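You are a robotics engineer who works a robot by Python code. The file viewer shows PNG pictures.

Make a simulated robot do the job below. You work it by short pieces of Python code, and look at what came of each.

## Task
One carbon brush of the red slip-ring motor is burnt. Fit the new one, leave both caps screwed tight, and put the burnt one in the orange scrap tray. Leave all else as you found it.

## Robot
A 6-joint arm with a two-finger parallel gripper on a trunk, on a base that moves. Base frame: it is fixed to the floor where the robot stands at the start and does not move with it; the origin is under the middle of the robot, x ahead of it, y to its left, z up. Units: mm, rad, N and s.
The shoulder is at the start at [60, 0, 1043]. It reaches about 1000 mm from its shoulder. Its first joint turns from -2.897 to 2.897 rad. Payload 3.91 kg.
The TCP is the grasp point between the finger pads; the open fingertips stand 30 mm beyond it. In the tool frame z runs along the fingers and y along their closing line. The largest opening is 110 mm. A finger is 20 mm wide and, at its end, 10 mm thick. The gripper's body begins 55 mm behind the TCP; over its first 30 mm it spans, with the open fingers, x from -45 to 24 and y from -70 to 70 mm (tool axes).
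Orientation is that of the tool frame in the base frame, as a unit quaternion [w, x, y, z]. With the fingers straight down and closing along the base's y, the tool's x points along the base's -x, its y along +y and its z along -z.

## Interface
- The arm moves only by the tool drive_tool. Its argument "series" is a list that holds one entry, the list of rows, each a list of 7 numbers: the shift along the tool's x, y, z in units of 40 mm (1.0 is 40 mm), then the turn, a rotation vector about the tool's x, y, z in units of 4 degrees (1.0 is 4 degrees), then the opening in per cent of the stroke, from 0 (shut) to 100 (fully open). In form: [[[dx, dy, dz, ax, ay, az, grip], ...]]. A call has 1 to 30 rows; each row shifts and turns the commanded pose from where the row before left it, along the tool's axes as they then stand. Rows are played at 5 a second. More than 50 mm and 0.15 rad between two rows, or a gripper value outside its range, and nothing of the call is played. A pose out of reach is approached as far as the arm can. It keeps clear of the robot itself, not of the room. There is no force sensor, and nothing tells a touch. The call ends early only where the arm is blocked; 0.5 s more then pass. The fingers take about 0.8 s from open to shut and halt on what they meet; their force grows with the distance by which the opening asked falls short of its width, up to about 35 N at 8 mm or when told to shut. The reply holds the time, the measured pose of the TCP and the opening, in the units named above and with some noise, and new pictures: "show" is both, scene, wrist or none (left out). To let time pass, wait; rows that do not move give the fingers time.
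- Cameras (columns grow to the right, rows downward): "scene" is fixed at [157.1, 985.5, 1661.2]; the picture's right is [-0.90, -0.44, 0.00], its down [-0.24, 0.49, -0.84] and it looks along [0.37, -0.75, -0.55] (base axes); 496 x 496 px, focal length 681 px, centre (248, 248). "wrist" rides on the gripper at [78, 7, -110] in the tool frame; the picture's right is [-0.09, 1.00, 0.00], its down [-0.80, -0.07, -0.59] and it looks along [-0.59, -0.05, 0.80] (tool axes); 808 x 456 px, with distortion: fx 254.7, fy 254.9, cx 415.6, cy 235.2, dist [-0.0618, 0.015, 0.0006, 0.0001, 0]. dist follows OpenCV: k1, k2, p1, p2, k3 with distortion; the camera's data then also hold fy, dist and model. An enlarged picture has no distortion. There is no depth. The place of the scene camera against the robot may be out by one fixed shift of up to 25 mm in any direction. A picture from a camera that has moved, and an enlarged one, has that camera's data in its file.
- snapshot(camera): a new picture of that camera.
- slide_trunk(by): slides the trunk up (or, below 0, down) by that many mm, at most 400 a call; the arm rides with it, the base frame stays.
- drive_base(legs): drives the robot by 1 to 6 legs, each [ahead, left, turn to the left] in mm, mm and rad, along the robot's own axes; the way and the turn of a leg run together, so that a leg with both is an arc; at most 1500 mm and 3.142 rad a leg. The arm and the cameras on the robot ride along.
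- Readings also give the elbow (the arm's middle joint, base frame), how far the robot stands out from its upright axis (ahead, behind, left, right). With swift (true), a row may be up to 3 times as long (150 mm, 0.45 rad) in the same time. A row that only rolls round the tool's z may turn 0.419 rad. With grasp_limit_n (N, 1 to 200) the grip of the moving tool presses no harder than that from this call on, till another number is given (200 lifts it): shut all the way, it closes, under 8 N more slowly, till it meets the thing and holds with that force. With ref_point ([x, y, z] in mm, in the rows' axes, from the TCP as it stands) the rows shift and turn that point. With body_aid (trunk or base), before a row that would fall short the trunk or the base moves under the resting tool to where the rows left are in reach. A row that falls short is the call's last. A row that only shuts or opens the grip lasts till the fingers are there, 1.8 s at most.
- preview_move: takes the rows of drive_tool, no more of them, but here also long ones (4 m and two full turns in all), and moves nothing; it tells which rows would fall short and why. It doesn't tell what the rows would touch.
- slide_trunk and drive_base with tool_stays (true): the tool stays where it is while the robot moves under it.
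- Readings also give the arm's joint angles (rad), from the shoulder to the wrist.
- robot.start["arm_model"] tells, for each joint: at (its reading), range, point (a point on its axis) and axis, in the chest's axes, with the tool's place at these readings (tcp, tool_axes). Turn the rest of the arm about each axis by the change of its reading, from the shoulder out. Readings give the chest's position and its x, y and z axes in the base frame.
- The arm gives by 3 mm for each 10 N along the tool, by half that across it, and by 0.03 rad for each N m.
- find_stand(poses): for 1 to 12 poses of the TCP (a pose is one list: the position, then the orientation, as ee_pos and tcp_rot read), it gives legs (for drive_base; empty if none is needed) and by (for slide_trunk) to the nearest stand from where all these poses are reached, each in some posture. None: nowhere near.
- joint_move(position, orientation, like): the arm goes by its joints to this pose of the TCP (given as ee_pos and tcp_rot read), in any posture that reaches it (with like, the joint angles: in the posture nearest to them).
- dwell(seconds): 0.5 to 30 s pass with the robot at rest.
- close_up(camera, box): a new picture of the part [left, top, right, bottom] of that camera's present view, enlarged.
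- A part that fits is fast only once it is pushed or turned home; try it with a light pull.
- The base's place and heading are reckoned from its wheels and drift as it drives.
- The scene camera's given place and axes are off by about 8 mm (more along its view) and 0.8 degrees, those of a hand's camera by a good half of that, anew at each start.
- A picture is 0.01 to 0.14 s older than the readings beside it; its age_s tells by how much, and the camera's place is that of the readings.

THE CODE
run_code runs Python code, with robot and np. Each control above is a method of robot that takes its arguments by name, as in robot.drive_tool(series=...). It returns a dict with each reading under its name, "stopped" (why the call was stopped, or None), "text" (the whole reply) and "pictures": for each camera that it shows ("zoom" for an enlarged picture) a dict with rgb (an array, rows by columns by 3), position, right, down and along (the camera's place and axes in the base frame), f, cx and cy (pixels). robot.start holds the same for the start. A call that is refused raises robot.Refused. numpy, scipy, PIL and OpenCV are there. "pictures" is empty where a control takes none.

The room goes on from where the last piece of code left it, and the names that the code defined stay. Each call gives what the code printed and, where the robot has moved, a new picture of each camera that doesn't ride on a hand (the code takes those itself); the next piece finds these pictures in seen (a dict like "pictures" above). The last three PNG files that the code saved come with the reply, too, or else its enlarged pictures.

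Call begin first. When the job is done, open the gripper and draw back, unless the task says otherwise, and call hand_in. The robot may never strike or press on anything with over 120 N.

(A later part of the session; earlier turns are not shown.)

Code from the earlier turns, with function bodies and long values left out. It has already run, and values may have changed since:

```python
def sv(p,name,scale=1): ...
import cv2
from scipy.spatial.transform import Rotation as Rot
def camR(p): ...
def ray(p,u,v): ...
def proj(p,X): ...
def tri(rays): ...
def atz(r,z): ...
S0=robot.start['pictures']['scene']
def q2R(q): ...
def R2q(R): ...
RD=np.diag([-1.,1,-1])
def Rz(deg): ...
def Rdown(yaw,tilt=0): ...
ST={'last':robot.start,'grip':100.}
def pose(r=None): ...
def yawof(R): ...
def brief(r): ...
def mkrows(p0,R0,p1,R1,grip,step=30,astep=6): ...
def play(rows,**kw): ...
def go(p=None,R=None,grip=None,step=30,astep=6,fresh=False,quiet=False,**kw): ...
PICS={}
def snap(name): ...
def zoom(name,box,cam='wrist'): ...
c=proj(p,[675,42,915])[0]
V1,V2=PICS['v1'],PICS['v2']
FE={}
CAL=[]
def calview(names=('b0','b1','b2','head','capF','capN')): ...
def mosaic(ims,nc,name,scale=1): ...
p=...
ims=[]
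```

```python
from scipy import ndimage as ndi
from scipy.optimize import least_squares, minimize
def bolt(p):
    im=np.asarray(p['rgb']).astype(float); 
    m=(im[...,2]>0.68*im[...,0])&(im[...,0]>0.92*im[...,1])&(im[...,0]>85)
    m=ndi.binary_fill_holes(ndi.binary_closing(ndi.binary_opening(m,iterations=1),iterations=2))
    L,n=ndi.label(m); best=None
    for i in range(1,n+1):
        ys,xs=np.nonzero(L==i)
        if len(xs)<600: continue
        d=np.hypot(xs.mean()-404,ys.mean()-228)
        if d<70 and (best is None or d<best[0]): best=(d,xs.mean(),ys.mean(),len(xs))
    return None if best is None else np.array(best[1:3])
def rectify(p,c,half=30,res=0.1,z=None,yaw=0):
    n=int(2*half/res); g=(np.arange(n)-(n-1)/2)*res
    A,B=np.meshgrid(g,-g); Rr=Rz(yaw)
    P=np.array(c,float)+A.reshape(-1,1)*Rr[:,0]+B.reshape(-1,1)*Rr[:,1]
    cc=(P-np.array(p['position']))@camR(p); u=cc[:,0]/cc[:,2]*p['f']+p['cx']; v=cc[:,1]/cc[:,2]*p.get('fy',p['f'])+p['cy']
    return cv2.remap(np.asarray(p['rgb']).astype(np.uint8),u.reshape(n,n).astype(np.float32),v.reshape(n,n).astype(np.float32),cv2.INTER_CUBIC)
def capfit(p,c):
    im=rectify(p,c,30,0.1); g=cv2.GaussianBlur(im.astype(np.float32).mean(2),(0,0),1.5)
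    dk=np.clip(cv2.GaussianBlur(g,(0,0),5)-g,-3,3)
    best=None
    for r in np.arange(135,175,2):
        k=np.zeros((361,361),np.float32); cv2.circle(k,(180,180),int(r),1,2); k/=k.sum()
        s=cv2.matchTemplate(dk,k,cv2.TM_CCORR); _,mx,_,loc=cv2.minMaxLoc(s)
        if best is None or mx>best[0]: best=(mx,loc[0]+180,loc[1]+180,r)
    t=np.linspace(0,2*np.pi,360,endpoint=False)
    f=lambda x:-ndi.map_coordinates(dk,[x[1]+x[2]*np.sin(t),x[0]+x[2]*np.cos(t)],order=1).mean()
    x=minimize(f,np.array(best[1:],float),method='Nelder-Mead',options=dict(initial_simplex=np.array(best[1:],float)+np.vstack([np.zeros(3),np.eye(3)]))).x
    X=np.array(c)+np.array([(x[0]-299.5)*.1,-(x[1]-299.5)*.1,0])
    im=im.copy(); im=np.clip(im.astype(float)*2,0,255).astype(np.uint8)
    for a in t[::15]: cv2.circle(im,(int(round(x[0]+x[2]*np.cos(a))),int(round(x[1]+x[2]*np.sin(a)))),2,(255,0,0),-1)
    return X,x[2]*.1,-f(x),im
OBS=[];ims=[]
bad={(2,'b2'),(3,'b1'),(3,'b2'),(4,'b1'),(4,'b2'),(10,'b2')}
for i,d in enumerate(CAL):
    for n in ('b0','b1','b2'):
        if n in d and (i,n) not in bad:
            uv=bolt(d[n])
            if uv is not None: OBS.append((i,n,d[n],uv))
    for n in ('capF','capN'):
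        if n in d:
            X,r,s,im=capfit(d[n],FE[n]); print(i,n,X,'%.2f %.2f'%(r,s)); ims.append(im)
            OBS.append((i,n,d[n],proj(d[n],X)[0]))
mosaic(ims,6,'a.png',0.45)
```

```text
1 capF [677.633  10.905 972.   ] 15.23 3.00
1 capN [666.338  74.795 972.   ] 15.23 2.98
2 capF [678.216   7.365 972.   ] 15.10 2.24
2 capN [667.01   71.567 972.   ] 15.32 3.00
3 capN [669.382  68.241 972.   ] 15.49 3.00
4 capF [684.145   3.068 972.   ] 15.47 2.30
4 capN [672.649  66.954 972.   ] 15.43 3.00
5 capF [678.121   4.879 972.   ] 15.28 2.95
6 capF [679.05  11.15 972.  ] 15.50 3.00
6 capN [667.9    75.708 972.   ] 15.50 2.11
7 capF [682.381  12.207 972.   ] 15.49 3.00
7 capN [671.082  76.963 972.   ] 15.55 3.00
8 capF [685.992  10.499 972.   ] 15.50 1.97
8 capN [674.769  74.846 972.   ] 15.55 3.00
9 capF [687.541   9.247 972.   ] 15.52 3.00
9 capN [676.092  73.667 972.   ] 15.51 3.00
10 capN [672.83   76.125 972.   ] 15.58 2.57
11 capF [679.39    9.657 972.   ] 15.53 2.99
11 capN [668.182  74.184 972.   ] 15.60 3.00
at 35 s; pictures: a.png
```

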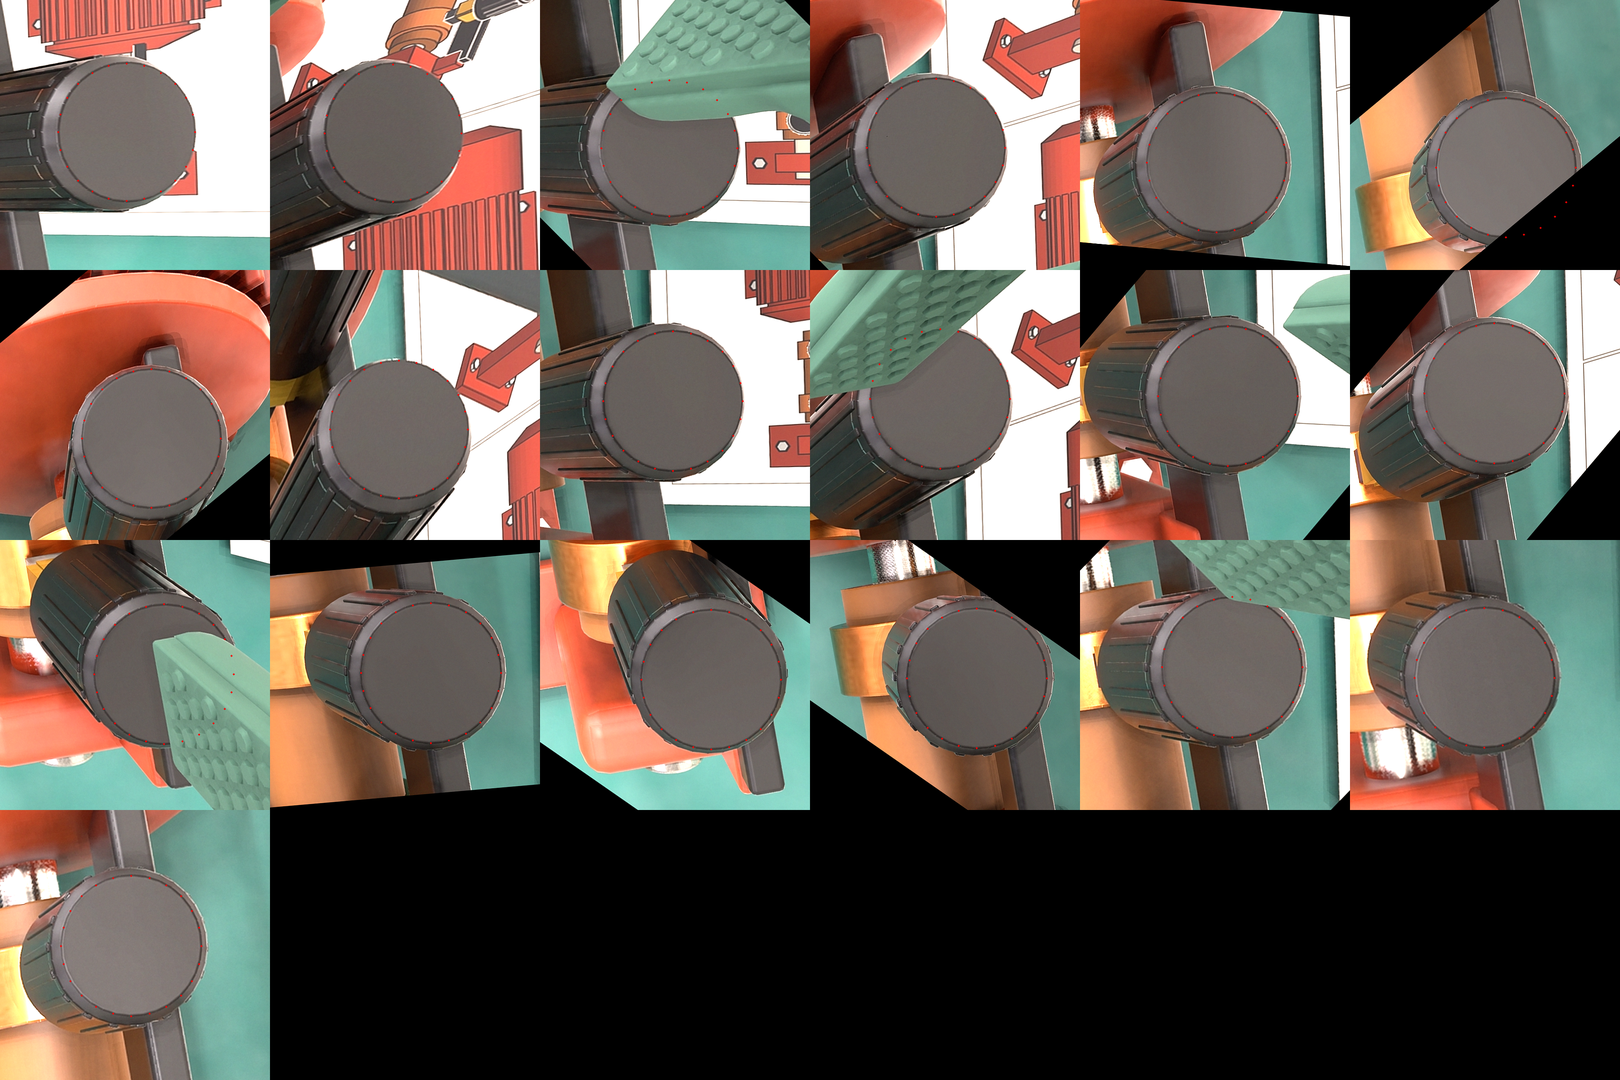

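```python
names=['b0','b1','b2','capF','capN']
def corr(p,h):
    R=camR(p); q=dict(p); q['position']=np.array(p['position'])+R@h[:3]; R2=R@Rot.from_rotvec(h[3:6]).as_matrix()
    q['right'],q['down'],q['along']=R2.T; return q
def pproj(p,X):
    c=(np.array(X)-p['position'])@camR(p); return np.array([c[0]/c[2]*p['f']+p['cx'],c[1]/c[2]*p['f']+p['cy']]),c[2]
def res(x,pv=False):
    out=[]
    for i,n,p,uv in OBS:
        q=corr(p,x[:6]); X=x[6+3*names.index(n):9+3*names.index(n)]
        u,z=pproj(q,X); out+=list((u-uv)/p['f']*z)
    return np.array(out)
x0=np.r_[np.zeros(6),np.concatenate([FE[n] for n in names])]
s=least_squares(res,x0,loss='soft_l1',f_scale=0.5,x_scale=np.r_[1,1,1,.005,.005,.005,np.ones(15)])
print(s.x[:3],np.degrees(s.x[3:6])); print(s.x[6:].reshape(-1,3)); r_=res(s.x); print('rms',r_.std())
cov=np.linalg.inv(s.jac.T@s.jac)*r_.var(); print(np.sqrt(np.diag(cov)))
for (i,n,p,uv),e in zip(OBS,r_.reshape(-1,2)): print(i,n,e)
for d in CAL:
    p=d['full']; print(p['tR'].T@(p['position']-p['tp']),np.degrees(Rot.from_matrix(p['tR'].T@camR(p)).as_rotvec()))
```

```text
[-1.965 -0.166  4.752] [-0.38  -0.272  0.031]
[[645.99  -50.406 796.525]
 [586.364 148.043 796.053]
 [570.69  235.615 797.871]
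 [682.793   7.541 969.4  ]
 [671.602  71.553 969.766]]
rms 0.6248051017526114
[0.656 1.215 1.212 0.002 0.002 0.003 0.381 0.433 1.162 0.486 0.874 1.682 0.826 1.313 1.657 0.423 0.44  1.416 0.497 0.408 1.657]
0 b0 [ 0.343 -0.186]
0 b1 [0.263 1.903]
0 b2 [ 1.131 -0.33 ]
1 b0 [-0.519  0.168]
1 b1 [-0.246 -0.073]
1 b2 [-0.304  0.375]
1 capF [-0.709  0.061]
1 capN [-0.635  0.414]
2 b0 [-0.844 -0.465]
2 b1 [ 0.043 -0.768]
2 capF [-0.404 -0.043]
2 capN [-0.373 -0.04 ]
3 capN [0.4   0.073]
4 capF [0.533 0.612]
4 capN [0.371 0.855]
5 b0 [0.09  0.466]
5 b1 [-0.022  0.017]
5 b2 [0.224 0.415]
5 capF [0.006 0.165]
6 b0 [-1.373  0.312]
6 b1 [-1.686 -0.394]
6 b2 [-1.873 -0.63 ]
6 capF [-0.944 -0.045]
6 capN [-1.032  0.021]
7 b0 [ 0.083 -0.244]
7 capF [-0.038 -0.329]
7 capN [-0.074 -0.043]
8 b0 [ 0.085 -0.871]
8 capF [ 0.202 -1.024]
8 capN [ 0.274 -1.095]
9 b0 [0.527 0.186]
9 capF [0.47  0.109]
9 capN [0.575 0.134]
10 b0 [-0.218 -0.495]
10 b1 [-0.013 -0.748]
10 capN [-0.237 -0.3  ]
11 b0 [ 0.641 -0.095]
11 b1 [0.509 1.383]
11 b2 [0.031 1.135]
11 capF [0.846 0.235]
11 capN [0.64  0.245]
[  77.543    6.181 -109.215] [-27.749 -30.252  91.539]
[  75.566    7.746 -109.435] [-27.559 -30.02   91.508]
[  76.604    6.137 -110.822] [-27.53  -30.164  91.655]
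[  78.612    6.123 -110.045] [-27.562 -30.312  91.432]
[  79.344    6.487 -109.182] [-27.508 -30.206  91.431]
[  78.096    6.352 -110.251] [-27.593 -30.106  91.379]
[  76.834    7.413 -109.291] [-27.742 -30.056  91.568]
[  77.073    6.709 -109.298] [-27.552 -30.247  91.504]
[  77.984    7.873 -110.088] [-27.557 -30.102  91.484]
[  78.626    7.471 -110.957] [-27.626 -30.146  91.592]
[  76.999    7.282 -110.967] [-27.536 -30.132  91.408]
[  79.231    6.83  -111.62 ] [-27.706 -30.217  91.327]
at 35 s; pictures: none, as the robot has not moved
```

```python
for k in range(8):
    r=robot.dwell(seconds=0.5); ST['last']=r
    p=zoom('tmp',[350,100,484,176]); 
    print(r['ee_pos'],r['tcp_rot'],r['joint angles'],r['chest position'],r['robot x, y, heading'],p['position'],p['along'], p['tR'].T@(p['position']-p['tp']))
print(ST['cp'])
```

```text
[641.0, 40.2, 1117.2] [-0.134, -0.084, 0.987, -0.012] [-0.182, 0.796, 0.0, 0.808, 0.002, 1.805, 0.01] [1.9, -0.6, 1042.9] [-4.4, 0.2, -0.002] [ 593.9   39.2 1245.9] [ 0.362  0.009 -0.932] [  79.231    6.83  -111.62 ]
[641.0, 40.2, 1117.2] [-0.134, -0.084, 0.987, -0.012] [-0.182, 0.796, 0.0, 0.808, 0.002, 1.805, 0.01] [1.9, -0.6, 1042.9] [-4.4, 0.2, -0.002] [ 593.9   39.2 1245.9] [ 0.362  0.009 -0.932] [  79.231    6.83  -111.62 ]
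[641.0, 40.2, 1117.2] [-0.134, -0.084, 0.987, -0.012] [-0.182, 0.796, 0.0, 0.808, 0.002, 1.805, 0.01] [1.9, -0.6, 1042.9] [-4.4, 0.2, -0.002] [ 593.9   39.2 1245.9] [ 0.362  0.009 -0.932] [  79.231    6.83  -111.62 ]
[641.0, 40.2, 1117.2] [-0.134, -0.084, 0.987, -0.012] [-0.182, 0.796, 0.0, 0.808, 0.002, 1.805, 0.01] [1.9, -0.6, 1042.9] [-4.4, 0.2, -0.002] [ 593.9   39.2 1245.9] [ 0.362  0.009 -0.932] [  79.231    6.83  -111.62 ]
[641.0, 40.2, 1117.2] [-0.134, -0.084, 0.987, -0.012] [-0.182, 0.796, 0.0, 0.808, 0.002, 1.805, 0.01] [1.9, -0.6, 1042.9] [-4.4, 0.2, -0.002] [ 593.9   39.2 1245.9] [ 0.362  0.009 -0.932] [  79.231    6.83  -111.62 ]
[641.0, 40.2, 1117.2] [-0.134, -0.084, 0.987, -0.012] [-0.182, 0.796, 0.0, 0.808, 0.002, 1.805, 0.01] [1.9, -0.6, 1042.9] [-4.4, 0.2, -0.002] [ 593.9   39.2 1245.9] [ 0.362  0.009 -0.932] [  79.231    6.83  -111.62 ]
[641.0, 40.2, 1117.2] [-0.134, -0.084, 0.987, -0.012] [-0.182, 0.796, 0.0, 0.808, 0.002, 1.805, 0.01] [1.9, -0.6, 1042.9] [-4.4, 0.2, -0.002] [ 593.9   39.2 1245.9] [ 0.362  0.009 -0.932] [  79.231    6.83  -111.62 ]
[641.0, 40.2, 1117.2] [-0.134, -0.084, 0.987, -0.012] [-0.182, 0.796, 0.0, 0.808, 0.002, 1.805, 0.01] [1.9, -0.6, 1042.9] [-4.4, 0.2, -0.002] [ 593.9   39.2 1245.9] [ 0.362  0.009 -0.932] [  79.231    6.83  -111.62 ]
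[ 640.   40. 1120.]
at 39 s; pictures: scene, 123_zoom.png, 125_zoom.png, 127_zoom.png
```

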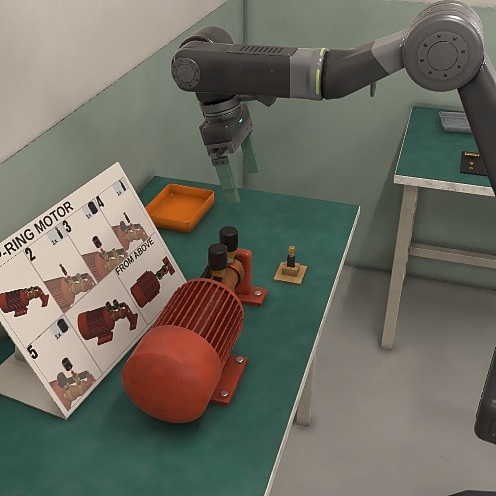

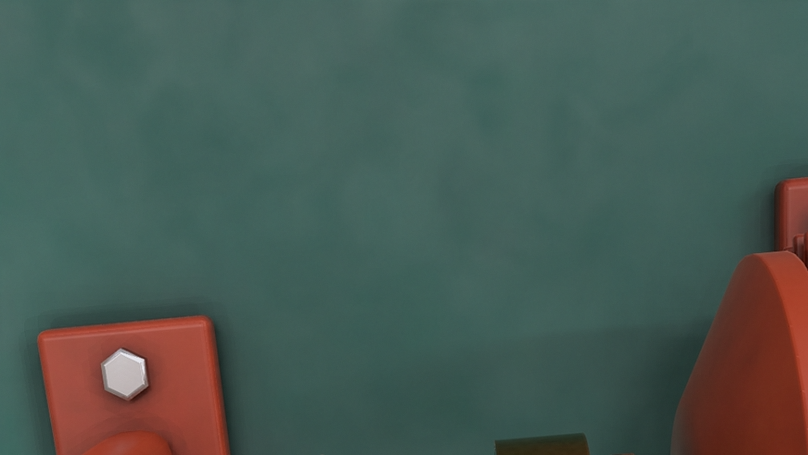

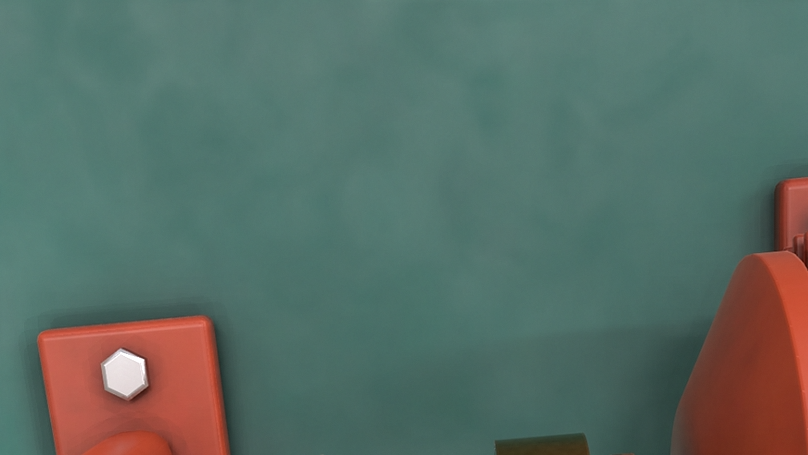

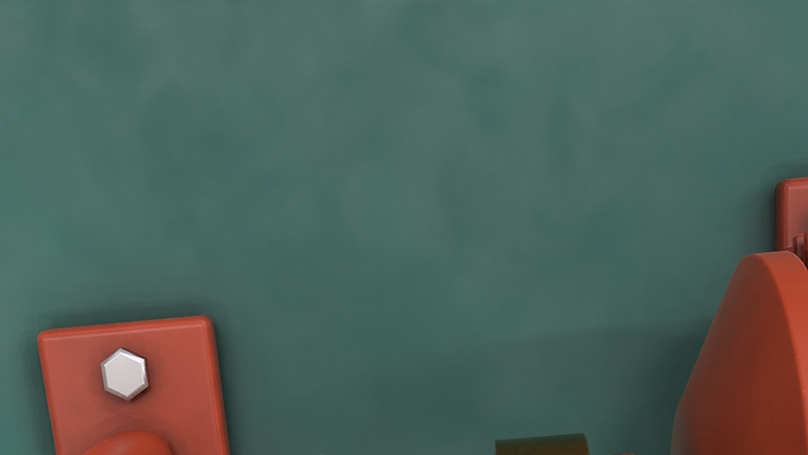

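```python
T_tc=np.mean([d['full']['tR'].T@(d['full']['position']-d['full']['tp']) for d in CAL],0)
R_tc=Rot.from_matrix([d['full']['tR'].T@camR(d['full']) for d in CAL]).mean().as_matrix()
print(T_tc,R_tc)
cmds=[([580,5,960],Rdown(10,20)),([590,5,1040],Rdown(10,10)),([600,60,1050],Rdown(50,0)),([600,110,1050],Rdown(90,0)),([590,40,1050],Rdown(135,0)),([620,-60,1040],Rdown(70,5)),([640,0,1040],Rdown(10,0)),([640,-30,1050],Rdown(-35,0)),([600,20,1060],Rdown(-80,0)),([590,30,1060],Rdown(-120,0)),([600,40,1080],Rdown(-40,-15)),([640,40,1120],Rdown(10,-15))]
def variant(p,i,wp,wr,cmd=False):
    tp,tR=(np.array(cmds[i][0],float),cmds[i][1]) if cmd else (p['tp'],p['tR'])
    pos=(1-wp)*np.array(p['position'])+wp*(tp+tR@T_tc)
    Rc=camR(p); Rr=Rc@Rot.from_rotvec(wr*Rot.from_matrix(Rc.T@tR@R_tc).as_rotvec()).as_matrix()
    q=dict(p);q['position']=pos;q['right'],q['down'],q['along']=Rr.T;return q
OBS0=list(OBS)
for a in [(0,0,False),(1,0,False),(1,1,False),(.5,.5,False),(0,1,False),(1,1,True),(1,0,True)]:
    OBS=[(i,n,variant(p,i,*a),uv) for i,n,p,uv in OBS0]
    s=least_squares(res,x0,x_scale=np.r_[1,1,1,.005,.005,.005,np.ones(15)])
    print(a,'rms %.3f'%res(s.x).std(),s.x[:3],np.degrees(s.x[3:6]),s.x[15:21])
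OBS=OBS0
```

```text
[  77.709    6.884 -110.097] [[-0.088 -0.801 -0.592]
 [ 0.996 -0.071 -0.052]
 [ 0.    -0.595  0.804]]
(0, 0, False) rms 0.613 [-2.017 -0.093  4.787] [-0.37  -0.255 -0.012] [682.723   7.562 969.639 671.488  71.505 970.003]
(1, 0, False) rms 0.654 [-1.9   -3.279  7.278] [-0.562 -0.149 -0.237] [681.906   8.003 965.836 670.47   72.163 965.851]
(1, 1, False) rms 0.618 [-2.185 -1.513  6.144] [-0.37  -0.073 -0.242] [681.806   7.994 967.738 670.241  72.005 968.015]
(0.5, 0.5, False) rms 0.528 [-2.098 -0.805  5.467] [-0.37  -0.164 -0.128] [682.266   7.78  968.683 670.866  71.758 969.003]
(0, 1, False) rms 0.714 [-2.294  1.636  3.664] [-0.183 -0.181 -0.016] [682.626   7.554 971.521 671.262  71.348 972.151]
(1, 1, True) rms 0.653 [-2.134 -0.944  7.13 ] [-0.254 -0.306  0.338] [681.559   7.469 969.759 670.583  71.124 969.987]
(1, 0, True) rms 0.770 [-2.51  -1.278  7.035] [-0.386 -0.075 -0.189] [681.014   8.26  969.019 669.633  71.785 969.264]
at 39 s; pictures: none, as the robot has not moved
```

```python
H=np.r_[-2.1,-0.7,5.3,np.radians([-0.37,-0.18,-0.1])]
def best(p):
    return corr(variant(p,0,.5,.5),H)
def toolcam(p,h=None):
    q=dict(p); q['position']=T_tc; q['right'],q['down'],q['along']=R_tc.T; return corr(q,H if h is None else h)
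go([600,-60,1050],Rdown(10))
FP={}
for g in (100,50,20,0):
    r=go(grip=g); r=robot.dwell(seconds=0.7); ST['last']=r; w=r['gripper_width']
    full=snap('tmp')
    for sgn in (-1,1):
        c=proj(toolcam(full),[0,sgn*(w/2+4),18])[0]
        FP[(g,sgn)]=(w,zoom('tmp',[c[0]-67,c[1]-38,c[0]+68,c[1]+38]))
ims=[]
for (g,sgn),(w,p) in FP.items():
    im=np.asarray(p['rgb']).copy(); q=toolcam(p)
    for X in [[10,sgn*w/2,30],[-10,sgn*w/2,30],[0,sgn*w/2,30],[10,sgn*w/2,0],[-10,sgn*w/2,0],[0,sgn*w/2,0]]:
        u=pproj(q,X)[0]; cv2.circle(im,(int(round(u[0])),int(round(u[1]))),3,(255,0,0),-1)
    ims.append(im); print(g,sgn,w)
mosaic(ims,2,'a.png')
```

```text
t 40.5 p [ 599.9  -60.3 1047.8] yaw 9.98 z [-0.006  0.001 -1.   ] w 109.9 j [-0.007, 0.635, 0.0, 1.267, 0.002, 1.243, -0.168] stopped None
t 40.8 p [ 599.9  -60.3 1047.9] yaw 9.87 z [-0.006 -0.001 -1.   ] w 109.9 j [-0.009, 0.635, 0.0, 1.267, 0.0, 1.243, -0.166] stopped None
t 42.6 p [ 599.7  -60.3 1048.1] yaw 9.98 z [-0.006  0.001 -1.   ] w 54.6 j [-0.009, 0.635, 0.0, 1.265, 0.0, 1.246, -0.166] stopped None
t 44.1 p [ 600.7  -62.  1048.7] yaw 10.10 z [-0.006  0.001 -1.   ] w 22.0 j [-0.007, 0.635, 0.0, 1.264, 0.0, 1.248, -0.166] stopped None
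t 45.6 p [ 600.1  -60.  1048.6] yaw 9.98 z [-0.     0.002 -1.   ] w 0.0 j [-0.007, 0.634, 0.0, 1.267, 0.003, 1.241, -0.168] stopped None
100 -1 109.9
100 1 109.9
50 -1 54.6
50 1 54.6
20 -1 22.0
20 1 22.0
0 -1 0.0
0 1 0.0
at 46 s; pictures: scene, a.png
```

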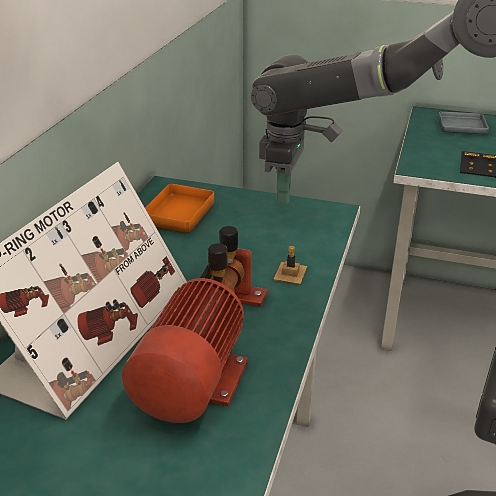

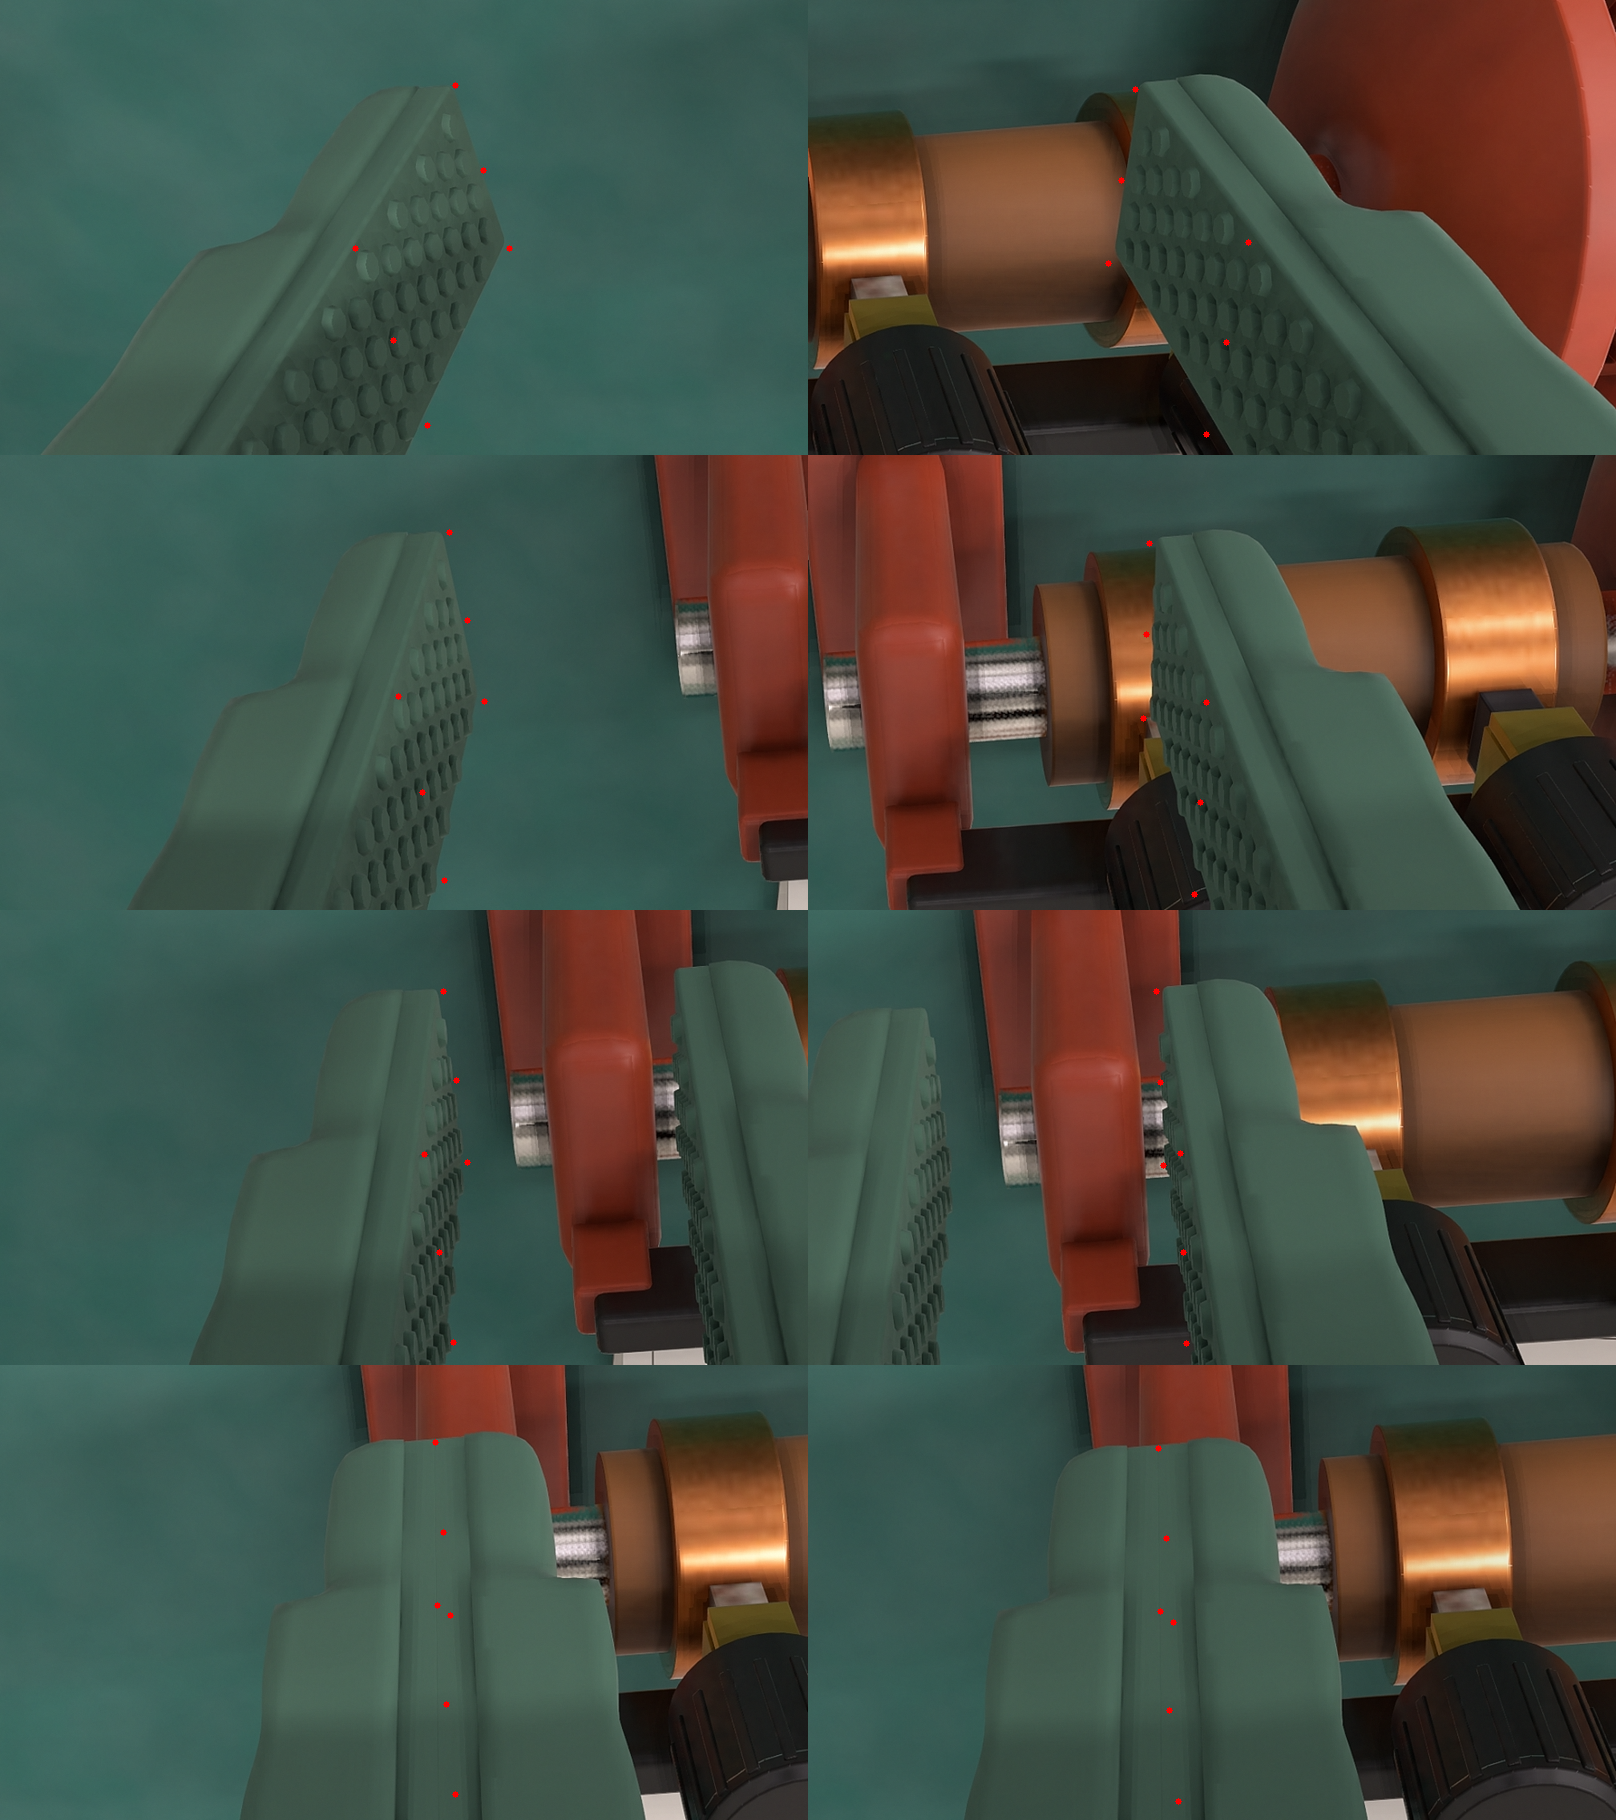

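```python
FO=[((100,-1),1,(453,86)),((100,-1),-1,(503,243)),((100,1),1,(333,82)),((100,1),-1,(308,252)),((50,-1),1,(441,78)),((50,-1),-1,(475,242)),((50,1),1,(350,83)),((20,-1),1,(436,80)),((20,1),1,(356,77))]
OB2=[(i,n,variant(p,i,.5,.5),uv) for i,n,p,uv in OBS0]
def perturb(p,d,piv):
    q=dict(p); Rr=Rot.from_rotvec(d[3:]).as_matrix(); q['position']=piv+Rr@(np.array(p['position'])-piv)+d[:3]
    q['right'],q['down'],q['along']=(Rr@camR(p)).T; return q
def res2(x):
    out=[];h=x[:6];D=x[24:].reshape(-1,6)
    for i,n,p,uv in OB2:
        q=perturb(corr(p,h),D[i],p['tp']); X=x[6+3*names.index(n):9+3*names.index(n)]
        u,z=pproj(q,X); out+=list((u-uv)/(1.0 if n[0]=='b' else 0.6))
    for k,sx,uv in FO:
        w,p=FP[k]; u,z=pproj(toolcam(p,h),[sx*x[21],k[1]*(w/2+x[22]),x[23]]); out+=list((u-uv)/2)
    out+=[(x[21]-10)/.5,(x[22]-.5)/.5,(x[23]-30)/.3]
    out+=list((D/np.array([.5,.5,.5,.0015,.0015,.0015])).ravel())
    return np.array(out)
x0=np.r_[H,s.x[6:21],10,.5,30,np.zeros(6*len(CAL))]
s2=least_squares(res2,x0,loss='soft_l1',f_scale=2,x_scale='jac')
x=s2.x; print(x[:3],np.degrees(x[3:6])); print(x[6:21].reshape(-1,3),x[21:24]); r_=res2(x); print(r_[:2*len(OB2)].std(),r_[2*len(OB2):2*len(OB2)+18]); print(x[24:].reshape(-1,6)*[1,1,1,57.3,57.3,57.3])
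H=x[:6].copy()
for i,n in enumerate(names): FE[n]=x[6+3*i:9+3*i].copy()
d=FE['capN']-FE['capF']; print(np.linalg.norm(d),np.degrees(np.arctan2(-d[0],d[1])))
d=FE['b2']-FE['b1']; print(np.linalg.norm(d),np.degrees(np.arctan2(-d[0],d[1])))
go([600,-165,980],Rdown(10),grip=60)
go([600,-168,900],Rdown(10))
p=snap('n1'); sv(p,'a.png')
c=proj(best(p),[623,-168,815])[0]; sv(zoom('n1z',[c[0]-100,c[1]-56,c[0]+100,c[1]+57]),'b.png',1.5)
```

```text
[-1.711 -0.04   4.565] [-0.341 -0.384  0.217]
[[645.274 -50.488 796.557]
 [586.329 148.293 795.804]
 [571.188 235.373 798.606]
 [682.296   7.27  969.626]
 [671.37   71.384 969.62 ]] [ 9.733  0.924 30.075]
1.1109735055836316 [-1.212  0.252  0.694  0.405  0.287  0.387  0.024  0.142  0.248 -0.389  1.263 -0.667 -0.604  0.085 -0.6   -0.077  0.309  0.185]
[[ 0.262 -0.17  -0.014  0.079  0.001 -0.025]
 [ 0.36   0.05  -0.037  0.028 -0.023 -0.05 ]
 [ 0.44  -0.323  0.577 -0.063  0.029  0.064]
 [ 0.068 -0.058  0.016 -0.003 -0.003 -0.001]
 [-0.392 -0.158  0.452  0.007 -0.001 -0.008]
 [-0.283  0.137 -0.064  0.013  0.008  0.056]
 [ 0.183 -0.445 -0.56  -0.078 -0.013  0.072]
 [-0.352 -0.471 -0.941 -0.04   0.027 -0.013]
 [-0.112  1.244 -0.104  0.003  0.013  0.043]
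 [ 0.339 -0.062  0.476 -0.021 -0.006 -0.051]
 [-0.315 -0.035  0.14   0.066  0.02   0.009]
 [-0.185  0.865 -0.105 -0.001 -0.063 -0.077]]
65.03851834743553 9.671316225973845
88.43062450019248 9.863303944673023
t 47.9 p [ 602.  -166.   979.4] yaw 9.87 z [-0.002 -0.    -1.   ] w 65.9 j [0.183, 0.759, 0.0, 1.264, 0.0, 1.119, -0.356] stopped None
t 49.6 p [ 599.2 -169.3  897.1] yaw 9.87 z [-0.002 -0.    -1.   ] w 65.9 j [0.188, 0.878, 0.0, 1.321, 0.0, 0.942, -0.361] stopped None
at 50 s; pictures: scene, a.png, b.png
```

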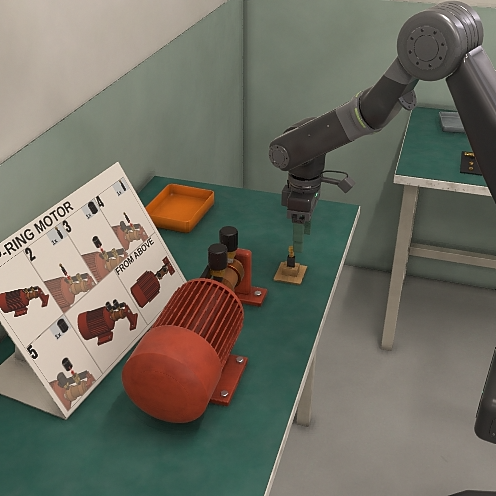

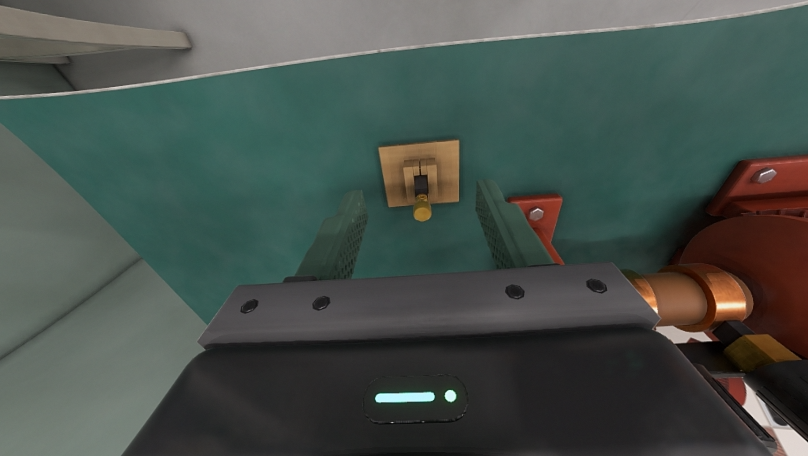

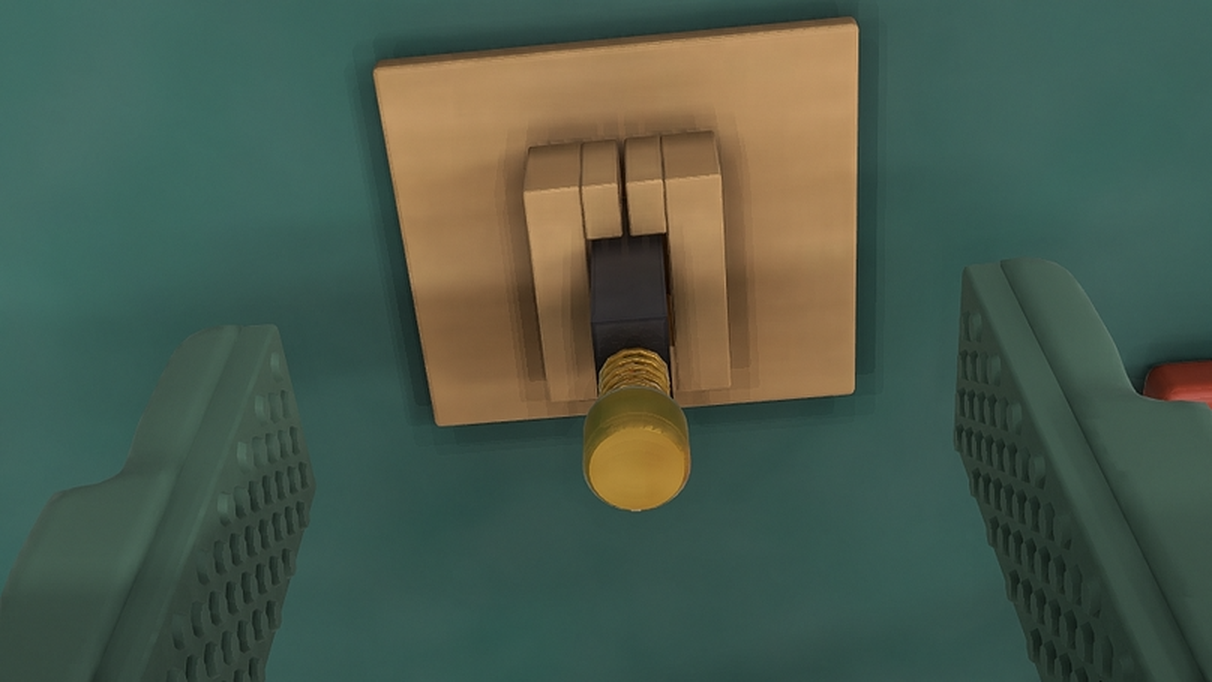

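```python
def look(name,X,w=200):
    p=snap('tmp'); c=proj(best(p),X)[0]; h=w*456/808
    c=np.clip(c,[w/2,h/2],[808-w/2,456-h/2])
    return zoom(name,[c[0]-w/2,c[1]-h/2,c[0]+w/2,c[1]+h/2])
go([600,-168,920])
go([610,-200,920],Rdown(95))
go([620,-205,890],Rdown(100,15))
sv(look('n2z',[623,-168,815],200),'a.png',1.5)
go([610,-200,930],Rdown(95))
go([590,-168,920],Rdown(10,10))
go([585,-175,880],Rdown(10,25))
sv(look('n3z',[623,-168,815],200),'b.png',1.5)
```

```text
t 50.3 p [ 599.8 -169.5  917.2] yaw 9.87 z [-0.004  0.002 -1.   ] w 65.9 j [0.188, 0.846, 0.0, 1.311, 0.0, 0.986, -0.361] stopped None
t 53.7 p [ 609.7 -200.5  918.4] yaw 95.27 z [-0.008 -0.003 -1.   ] w 65.9 j [0.236, 0.88, 0.0, 1.241, -0.005, 1.025, -1.897] stopped None
t 54.7 p [ 620.7 -205.3  888.9] yaw 100.11 z [-0.051  0.255 -0.966] w 65.9 j [0.325, 1.0, 0.0, 1.063, 0.243, 1.218, -2.173] stopped None
t 55.7 p [ 610.9 -199.2  928.5] yaw 95.27 z [ 0.004 -0.001 -1.   ] w 65.9 j [0.236, 0.862, 0.0, 1.241, 0.0, 1.033, -1.897] stopped None
t 59.3 p [ 590.6 -167.7  919.3] yaw 10.14 z [ 0.168  0.029 -0.985] w 65.9 j [0.211, 0.78, 0.0, 1.44, 0.087, 0.764, -0.447] stopped None
t 60.4 p [ 584.8 -175.5  879.1] yaw 10.16 z [ 0.415  0.07  -0.907] w 65.9 j [0.286, 0.805, 0.0, 1.552, 0.459, 0.429, -0.846] stopped None
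at 60 s; pictures: scene, a.png, b.png
```

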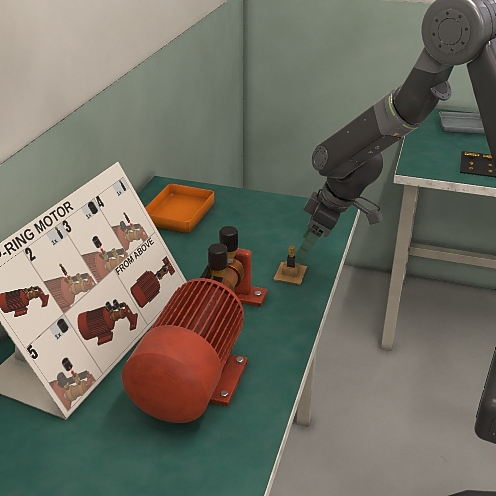

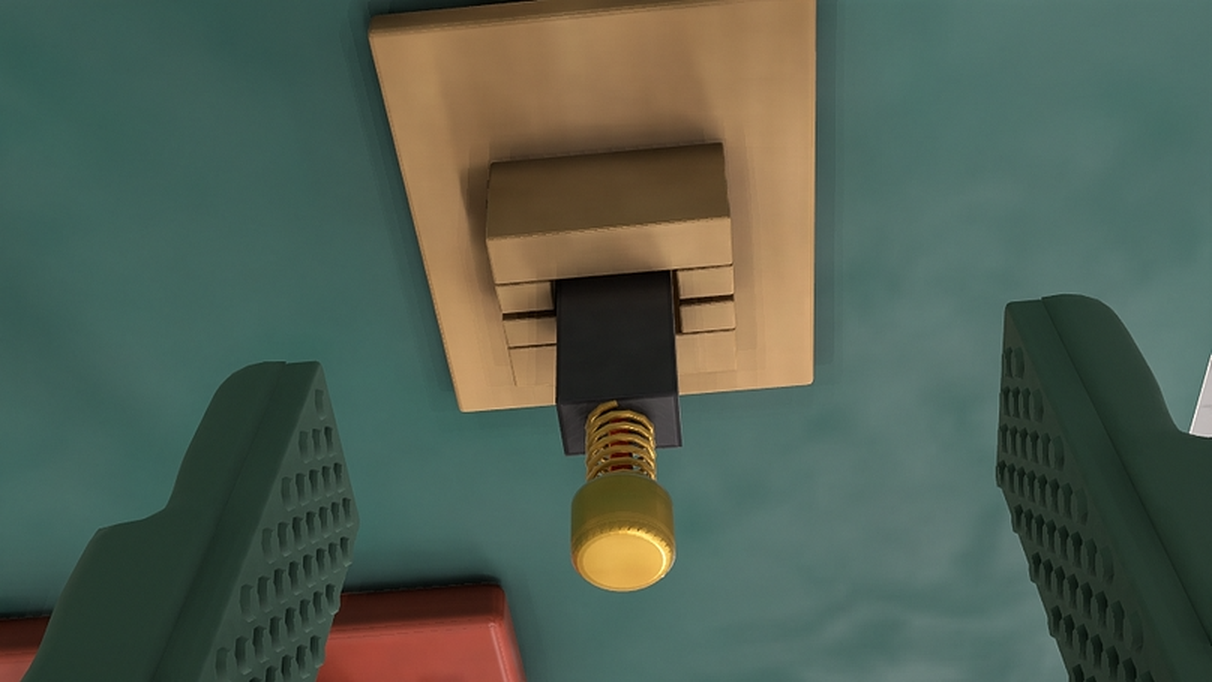

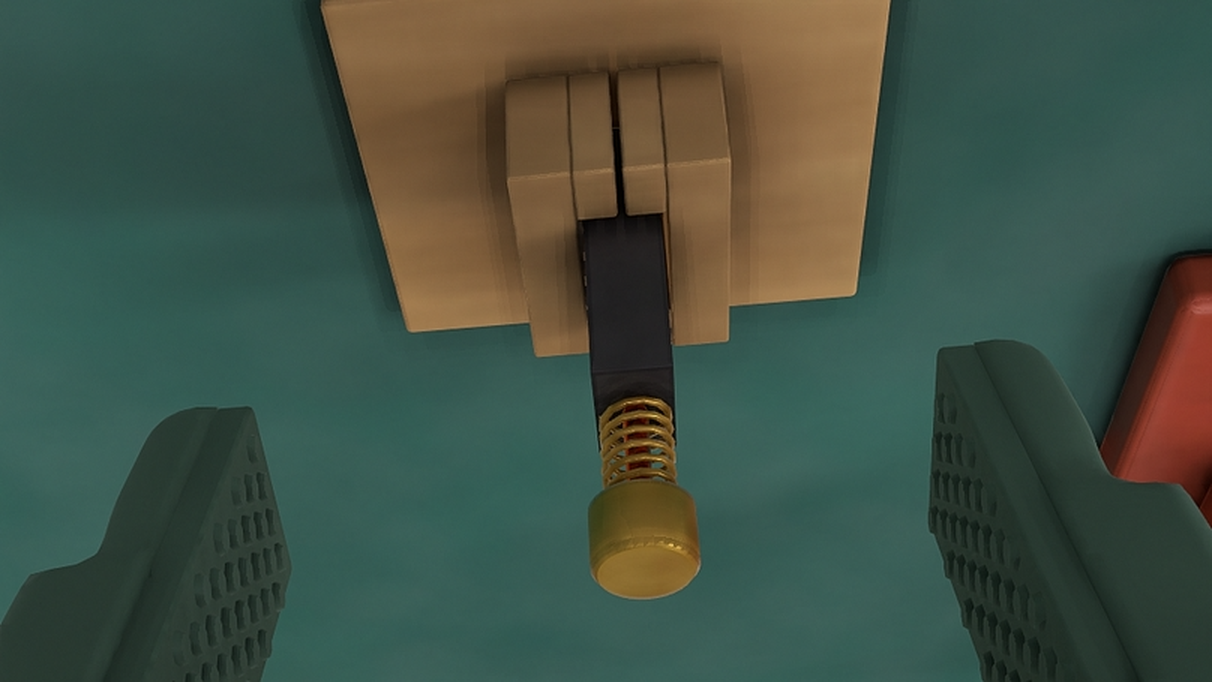

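```python
def rr(name,u,v,sc=1.5): return ray(best(PICS[name]),(u+.5)/sc-.5,(v+.5)/sc-.5)
def T(label,*obs):
    X,e=tri([rr(*o) for o in obs]); print(label,X,np.round(e,2)); return X
hd=T('head top',('n1z',637,470),('n2z',624,559),('n3z',646,570))
# n1z: image left = -y, top = -x ; n2z: top=-y, right=-x
c1=T('carbon top -x,-y',('n1z',592,323),('n2z',679,396),('n3z',592,374))
c2=T('carbon top -x,+y',('n1z',667,317),('n2z',682,446),('n3z',674,367))
c3=atz(rr('n2z',556,404),c1[2]); c4=atz(rr('n2z',564,455),c1[2]); print(c3,c4,np.linalg.norm(c1-c2),np.linalg.norm(c1-c3))
w1=T('wood top -x,-y',('n1z',524,192),('n2z',729,217),('n3z',507,178))
w2=T('plate +x,+y',('n1z',855,394),('n2z',459,411),('n3z',857,295))
w3=T('plate -x,+y',('n1z',858,24),('n2z',813,384))
print('yaw',np.degrees(np.arctan2(*(c3-c1)[[1,0]])),np.degrees(np.arctan2(*(w2-w3)[[1,0]])))
print('cap bottom',rr('z2',465,381), )
for n,(u,v) in dict(capbot=(465,380),holderbot=(459,316),brushbot=(459,274)).items():
    o,d=rr('z2',u,v); ax=Rz(10)[:,0]
    off=dict(capbot=-17.5,holderbot=-12,brushbot=-8)[n]
    t=((FE['capF']-o)@ax+off)/(d@ax); print(n,o+t*d)
```

```text
head top [ 621.078 -165.173  849.949] [0.19 0.38 0.23]
carbon top -x,-y [ 613.829 -171.254  826.817] [0.27 0.49 0.22]
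carbon top -x,+y [ 612.447 -161.619  826.373] [0.3  0.34 0.06]
[ 629.965 -168.333  826.817] [ 628.495 -159.05   826.817] 9.74364307757187 16.398644850430575
wood top -x,-y [ 606.972 -181.39   802.083] [0.34 0.59 0.26]
plate +x,+y [ 644.781 -125.46   783.62 ] [0.28 0.29 0.08]
plate -x,+y [ 585.757 -135.758  784.145] [0.36 0.36]
yaw 10.26032336908042 9.897012982545553
cap bottom (array([ 474.661,  -10.125, 1035.6  ]), array([ 0.875,  0.076, -0.478]))
capbot [664.699   6.292 931.563]
holderbot [670.358   5.869 912.519]
brushbot [674.318   6.45  898.618]
at 60 s; pictures: none, as the robot has not moved
```

```python
print('board bottom right',atz(ray(best(PICS['v1']),580/1.5,321/1.5),781),'left',atz(ray(S0,66,417),781))
# board plane through bottom edge; top right corner from the scene ray
b0=atz(ray(best(PICS['v1']),580/1.5,321/1.5),781); o,d=ray(S0,118,162); ay=Rz(10)[:,1]
print('board top right',o+d*((b0-o)@ay)/(d@ay))
go([590,-160,940],Rdown(10,10),quiet=True)
go([600,-120,1040],Rdown(10),grip=46,quiet=True)
CF=FE['capF'].copy()
go([CF[0],CF[1],1040],Rdown(10),quiet=True)
go([CF[0],CF[1],1025],Rdown(-140),astep=8)
def capcheck(name,c=None):
    c=CF if c is None else c
    p=look(name,c,150); q=best(p); X,r,s,im=capfit(q,c)
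    tp=q['position']-(camR(q)@camR(toolcam(p)).T)@toolcam(p)['position']; tR=camR(q)@camR(toolcam(p)).T
    print('cap',X,'r %.2f s %.2f'%(r,s),'tcp',tp,'cap in tool',tR.T@(X-tp))
    return p
sv(capcheck('c1'),'a.png',1.3)
```

```text
board bottom right [802.68  -25.486 781.   ] left [797.359 394.977 781.   ]
board top right [ 937.244   -1.759 1057.327]
t 68.8 p [ 682.9    6.5 1023.5] yaw -140.01 z [-0.003  0.001 -1.   ] w 50.0 j [-0.115, 0.829, 0.0, 1.0, 0.002, 1.314, 2.557] stopped None
cap [682.346   6.32  969.626] r 15.50 s 3.00 tcp [ 683.685    6.928 1024.083] cap in tool [-1.301 -0.224 54.461]
at 69 s; pictures: scene, a.png
```

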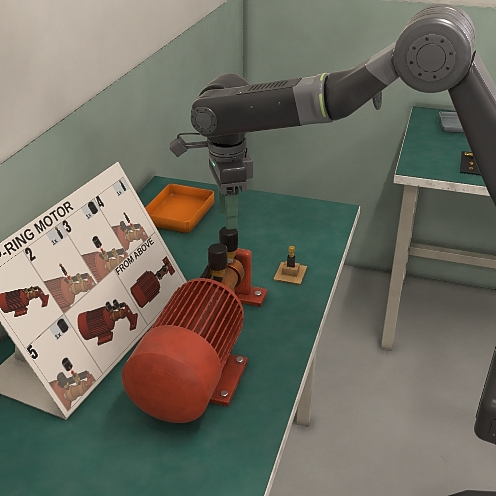

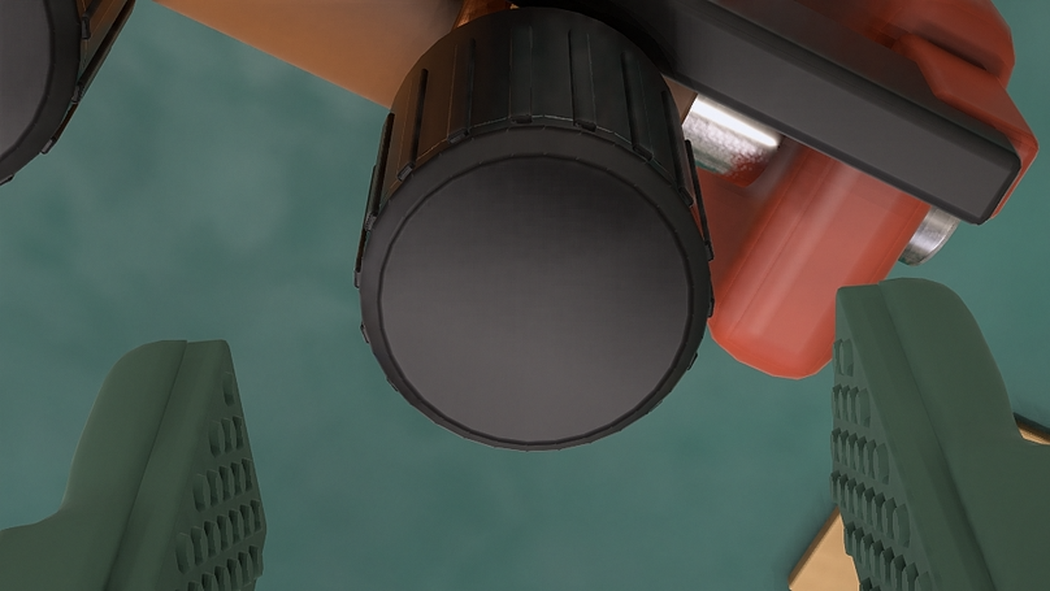

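```python
def upcam(p):
    q=toolcam(p); q2=dict(q); q2['position']=RD@q['position']; q2['right'],q2['down'],q2['along']=(RD@camR(q)).T; return q2
def toolzoom(name,Xt,w=150):
    p=snap('tmp'); c=proj(toolcam(p),Xt)[0]; h=w*456/808
    c=np.clip(c,[w/2,h/2],[808-w/2,456-h/2])
    return zoom(name,[c[0]-w/2,c[1]-h/2,c[0]+w/2,c[1]+h/2])
def capintool(name,zt,w=190):
    p=toolzoom(name,[0,0,zt],w); q=upcam(p); X,r,s,im=capfit(q,np.array([0,0,-zt]))
    o=q['position']; X2=o+(X-o)*15.5/r
    print('cap in tool (z assumed)',RD@X,'r %.2f s %.2f'%(r,s),'(by radius)',RD@X2); return p,RD@X,RD@X2
cp=ST['cp']+ST['cR']@np.array([-1.2,-0.2,0])
go([cp[0],cp[1],1000],step=15)
p,X,X2=capintool('c2',29.5); sv(p,'a.png')
go([cp[0],cp[1],970],step=10)
p,X,X2=capintool('c3',-0.5); sv(p,'b.png')
sv(zoom('s',[195,200,275,300],'scene'),'c.png',1.5)
```

```text
t 69.6 p [682.1   6.6 996.6] yaw -139.65 z [-0.004  0.    -1.   ] w 50.0 j [-0.113, 0.853, 0.0, 1.033, 0.002, 1.258, 2.552] stopped None
cap in tool (z assumed) [-0.512 -0.967 29.5  ] r 15.68 s 3.00 (by radius) [ 0.341 -0.9   27.97 ]
t 70.7 p [680.9   7.3 967.6] yaw -139.65 z [-0.003  0.003 -1.   ] w 50.0 j [-0.117, 0.883, 0.0, 1.07, 0.002, 1.192, 2.555] stopped None
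cap in tool (z assumed) [ 1.421  1.396 -0.5  ] r 17.04 s 2.89 (by radius) [  8.104   1.717 -10.094]
at 71 s; pictures: scene, a.png, b.png, c.png
```

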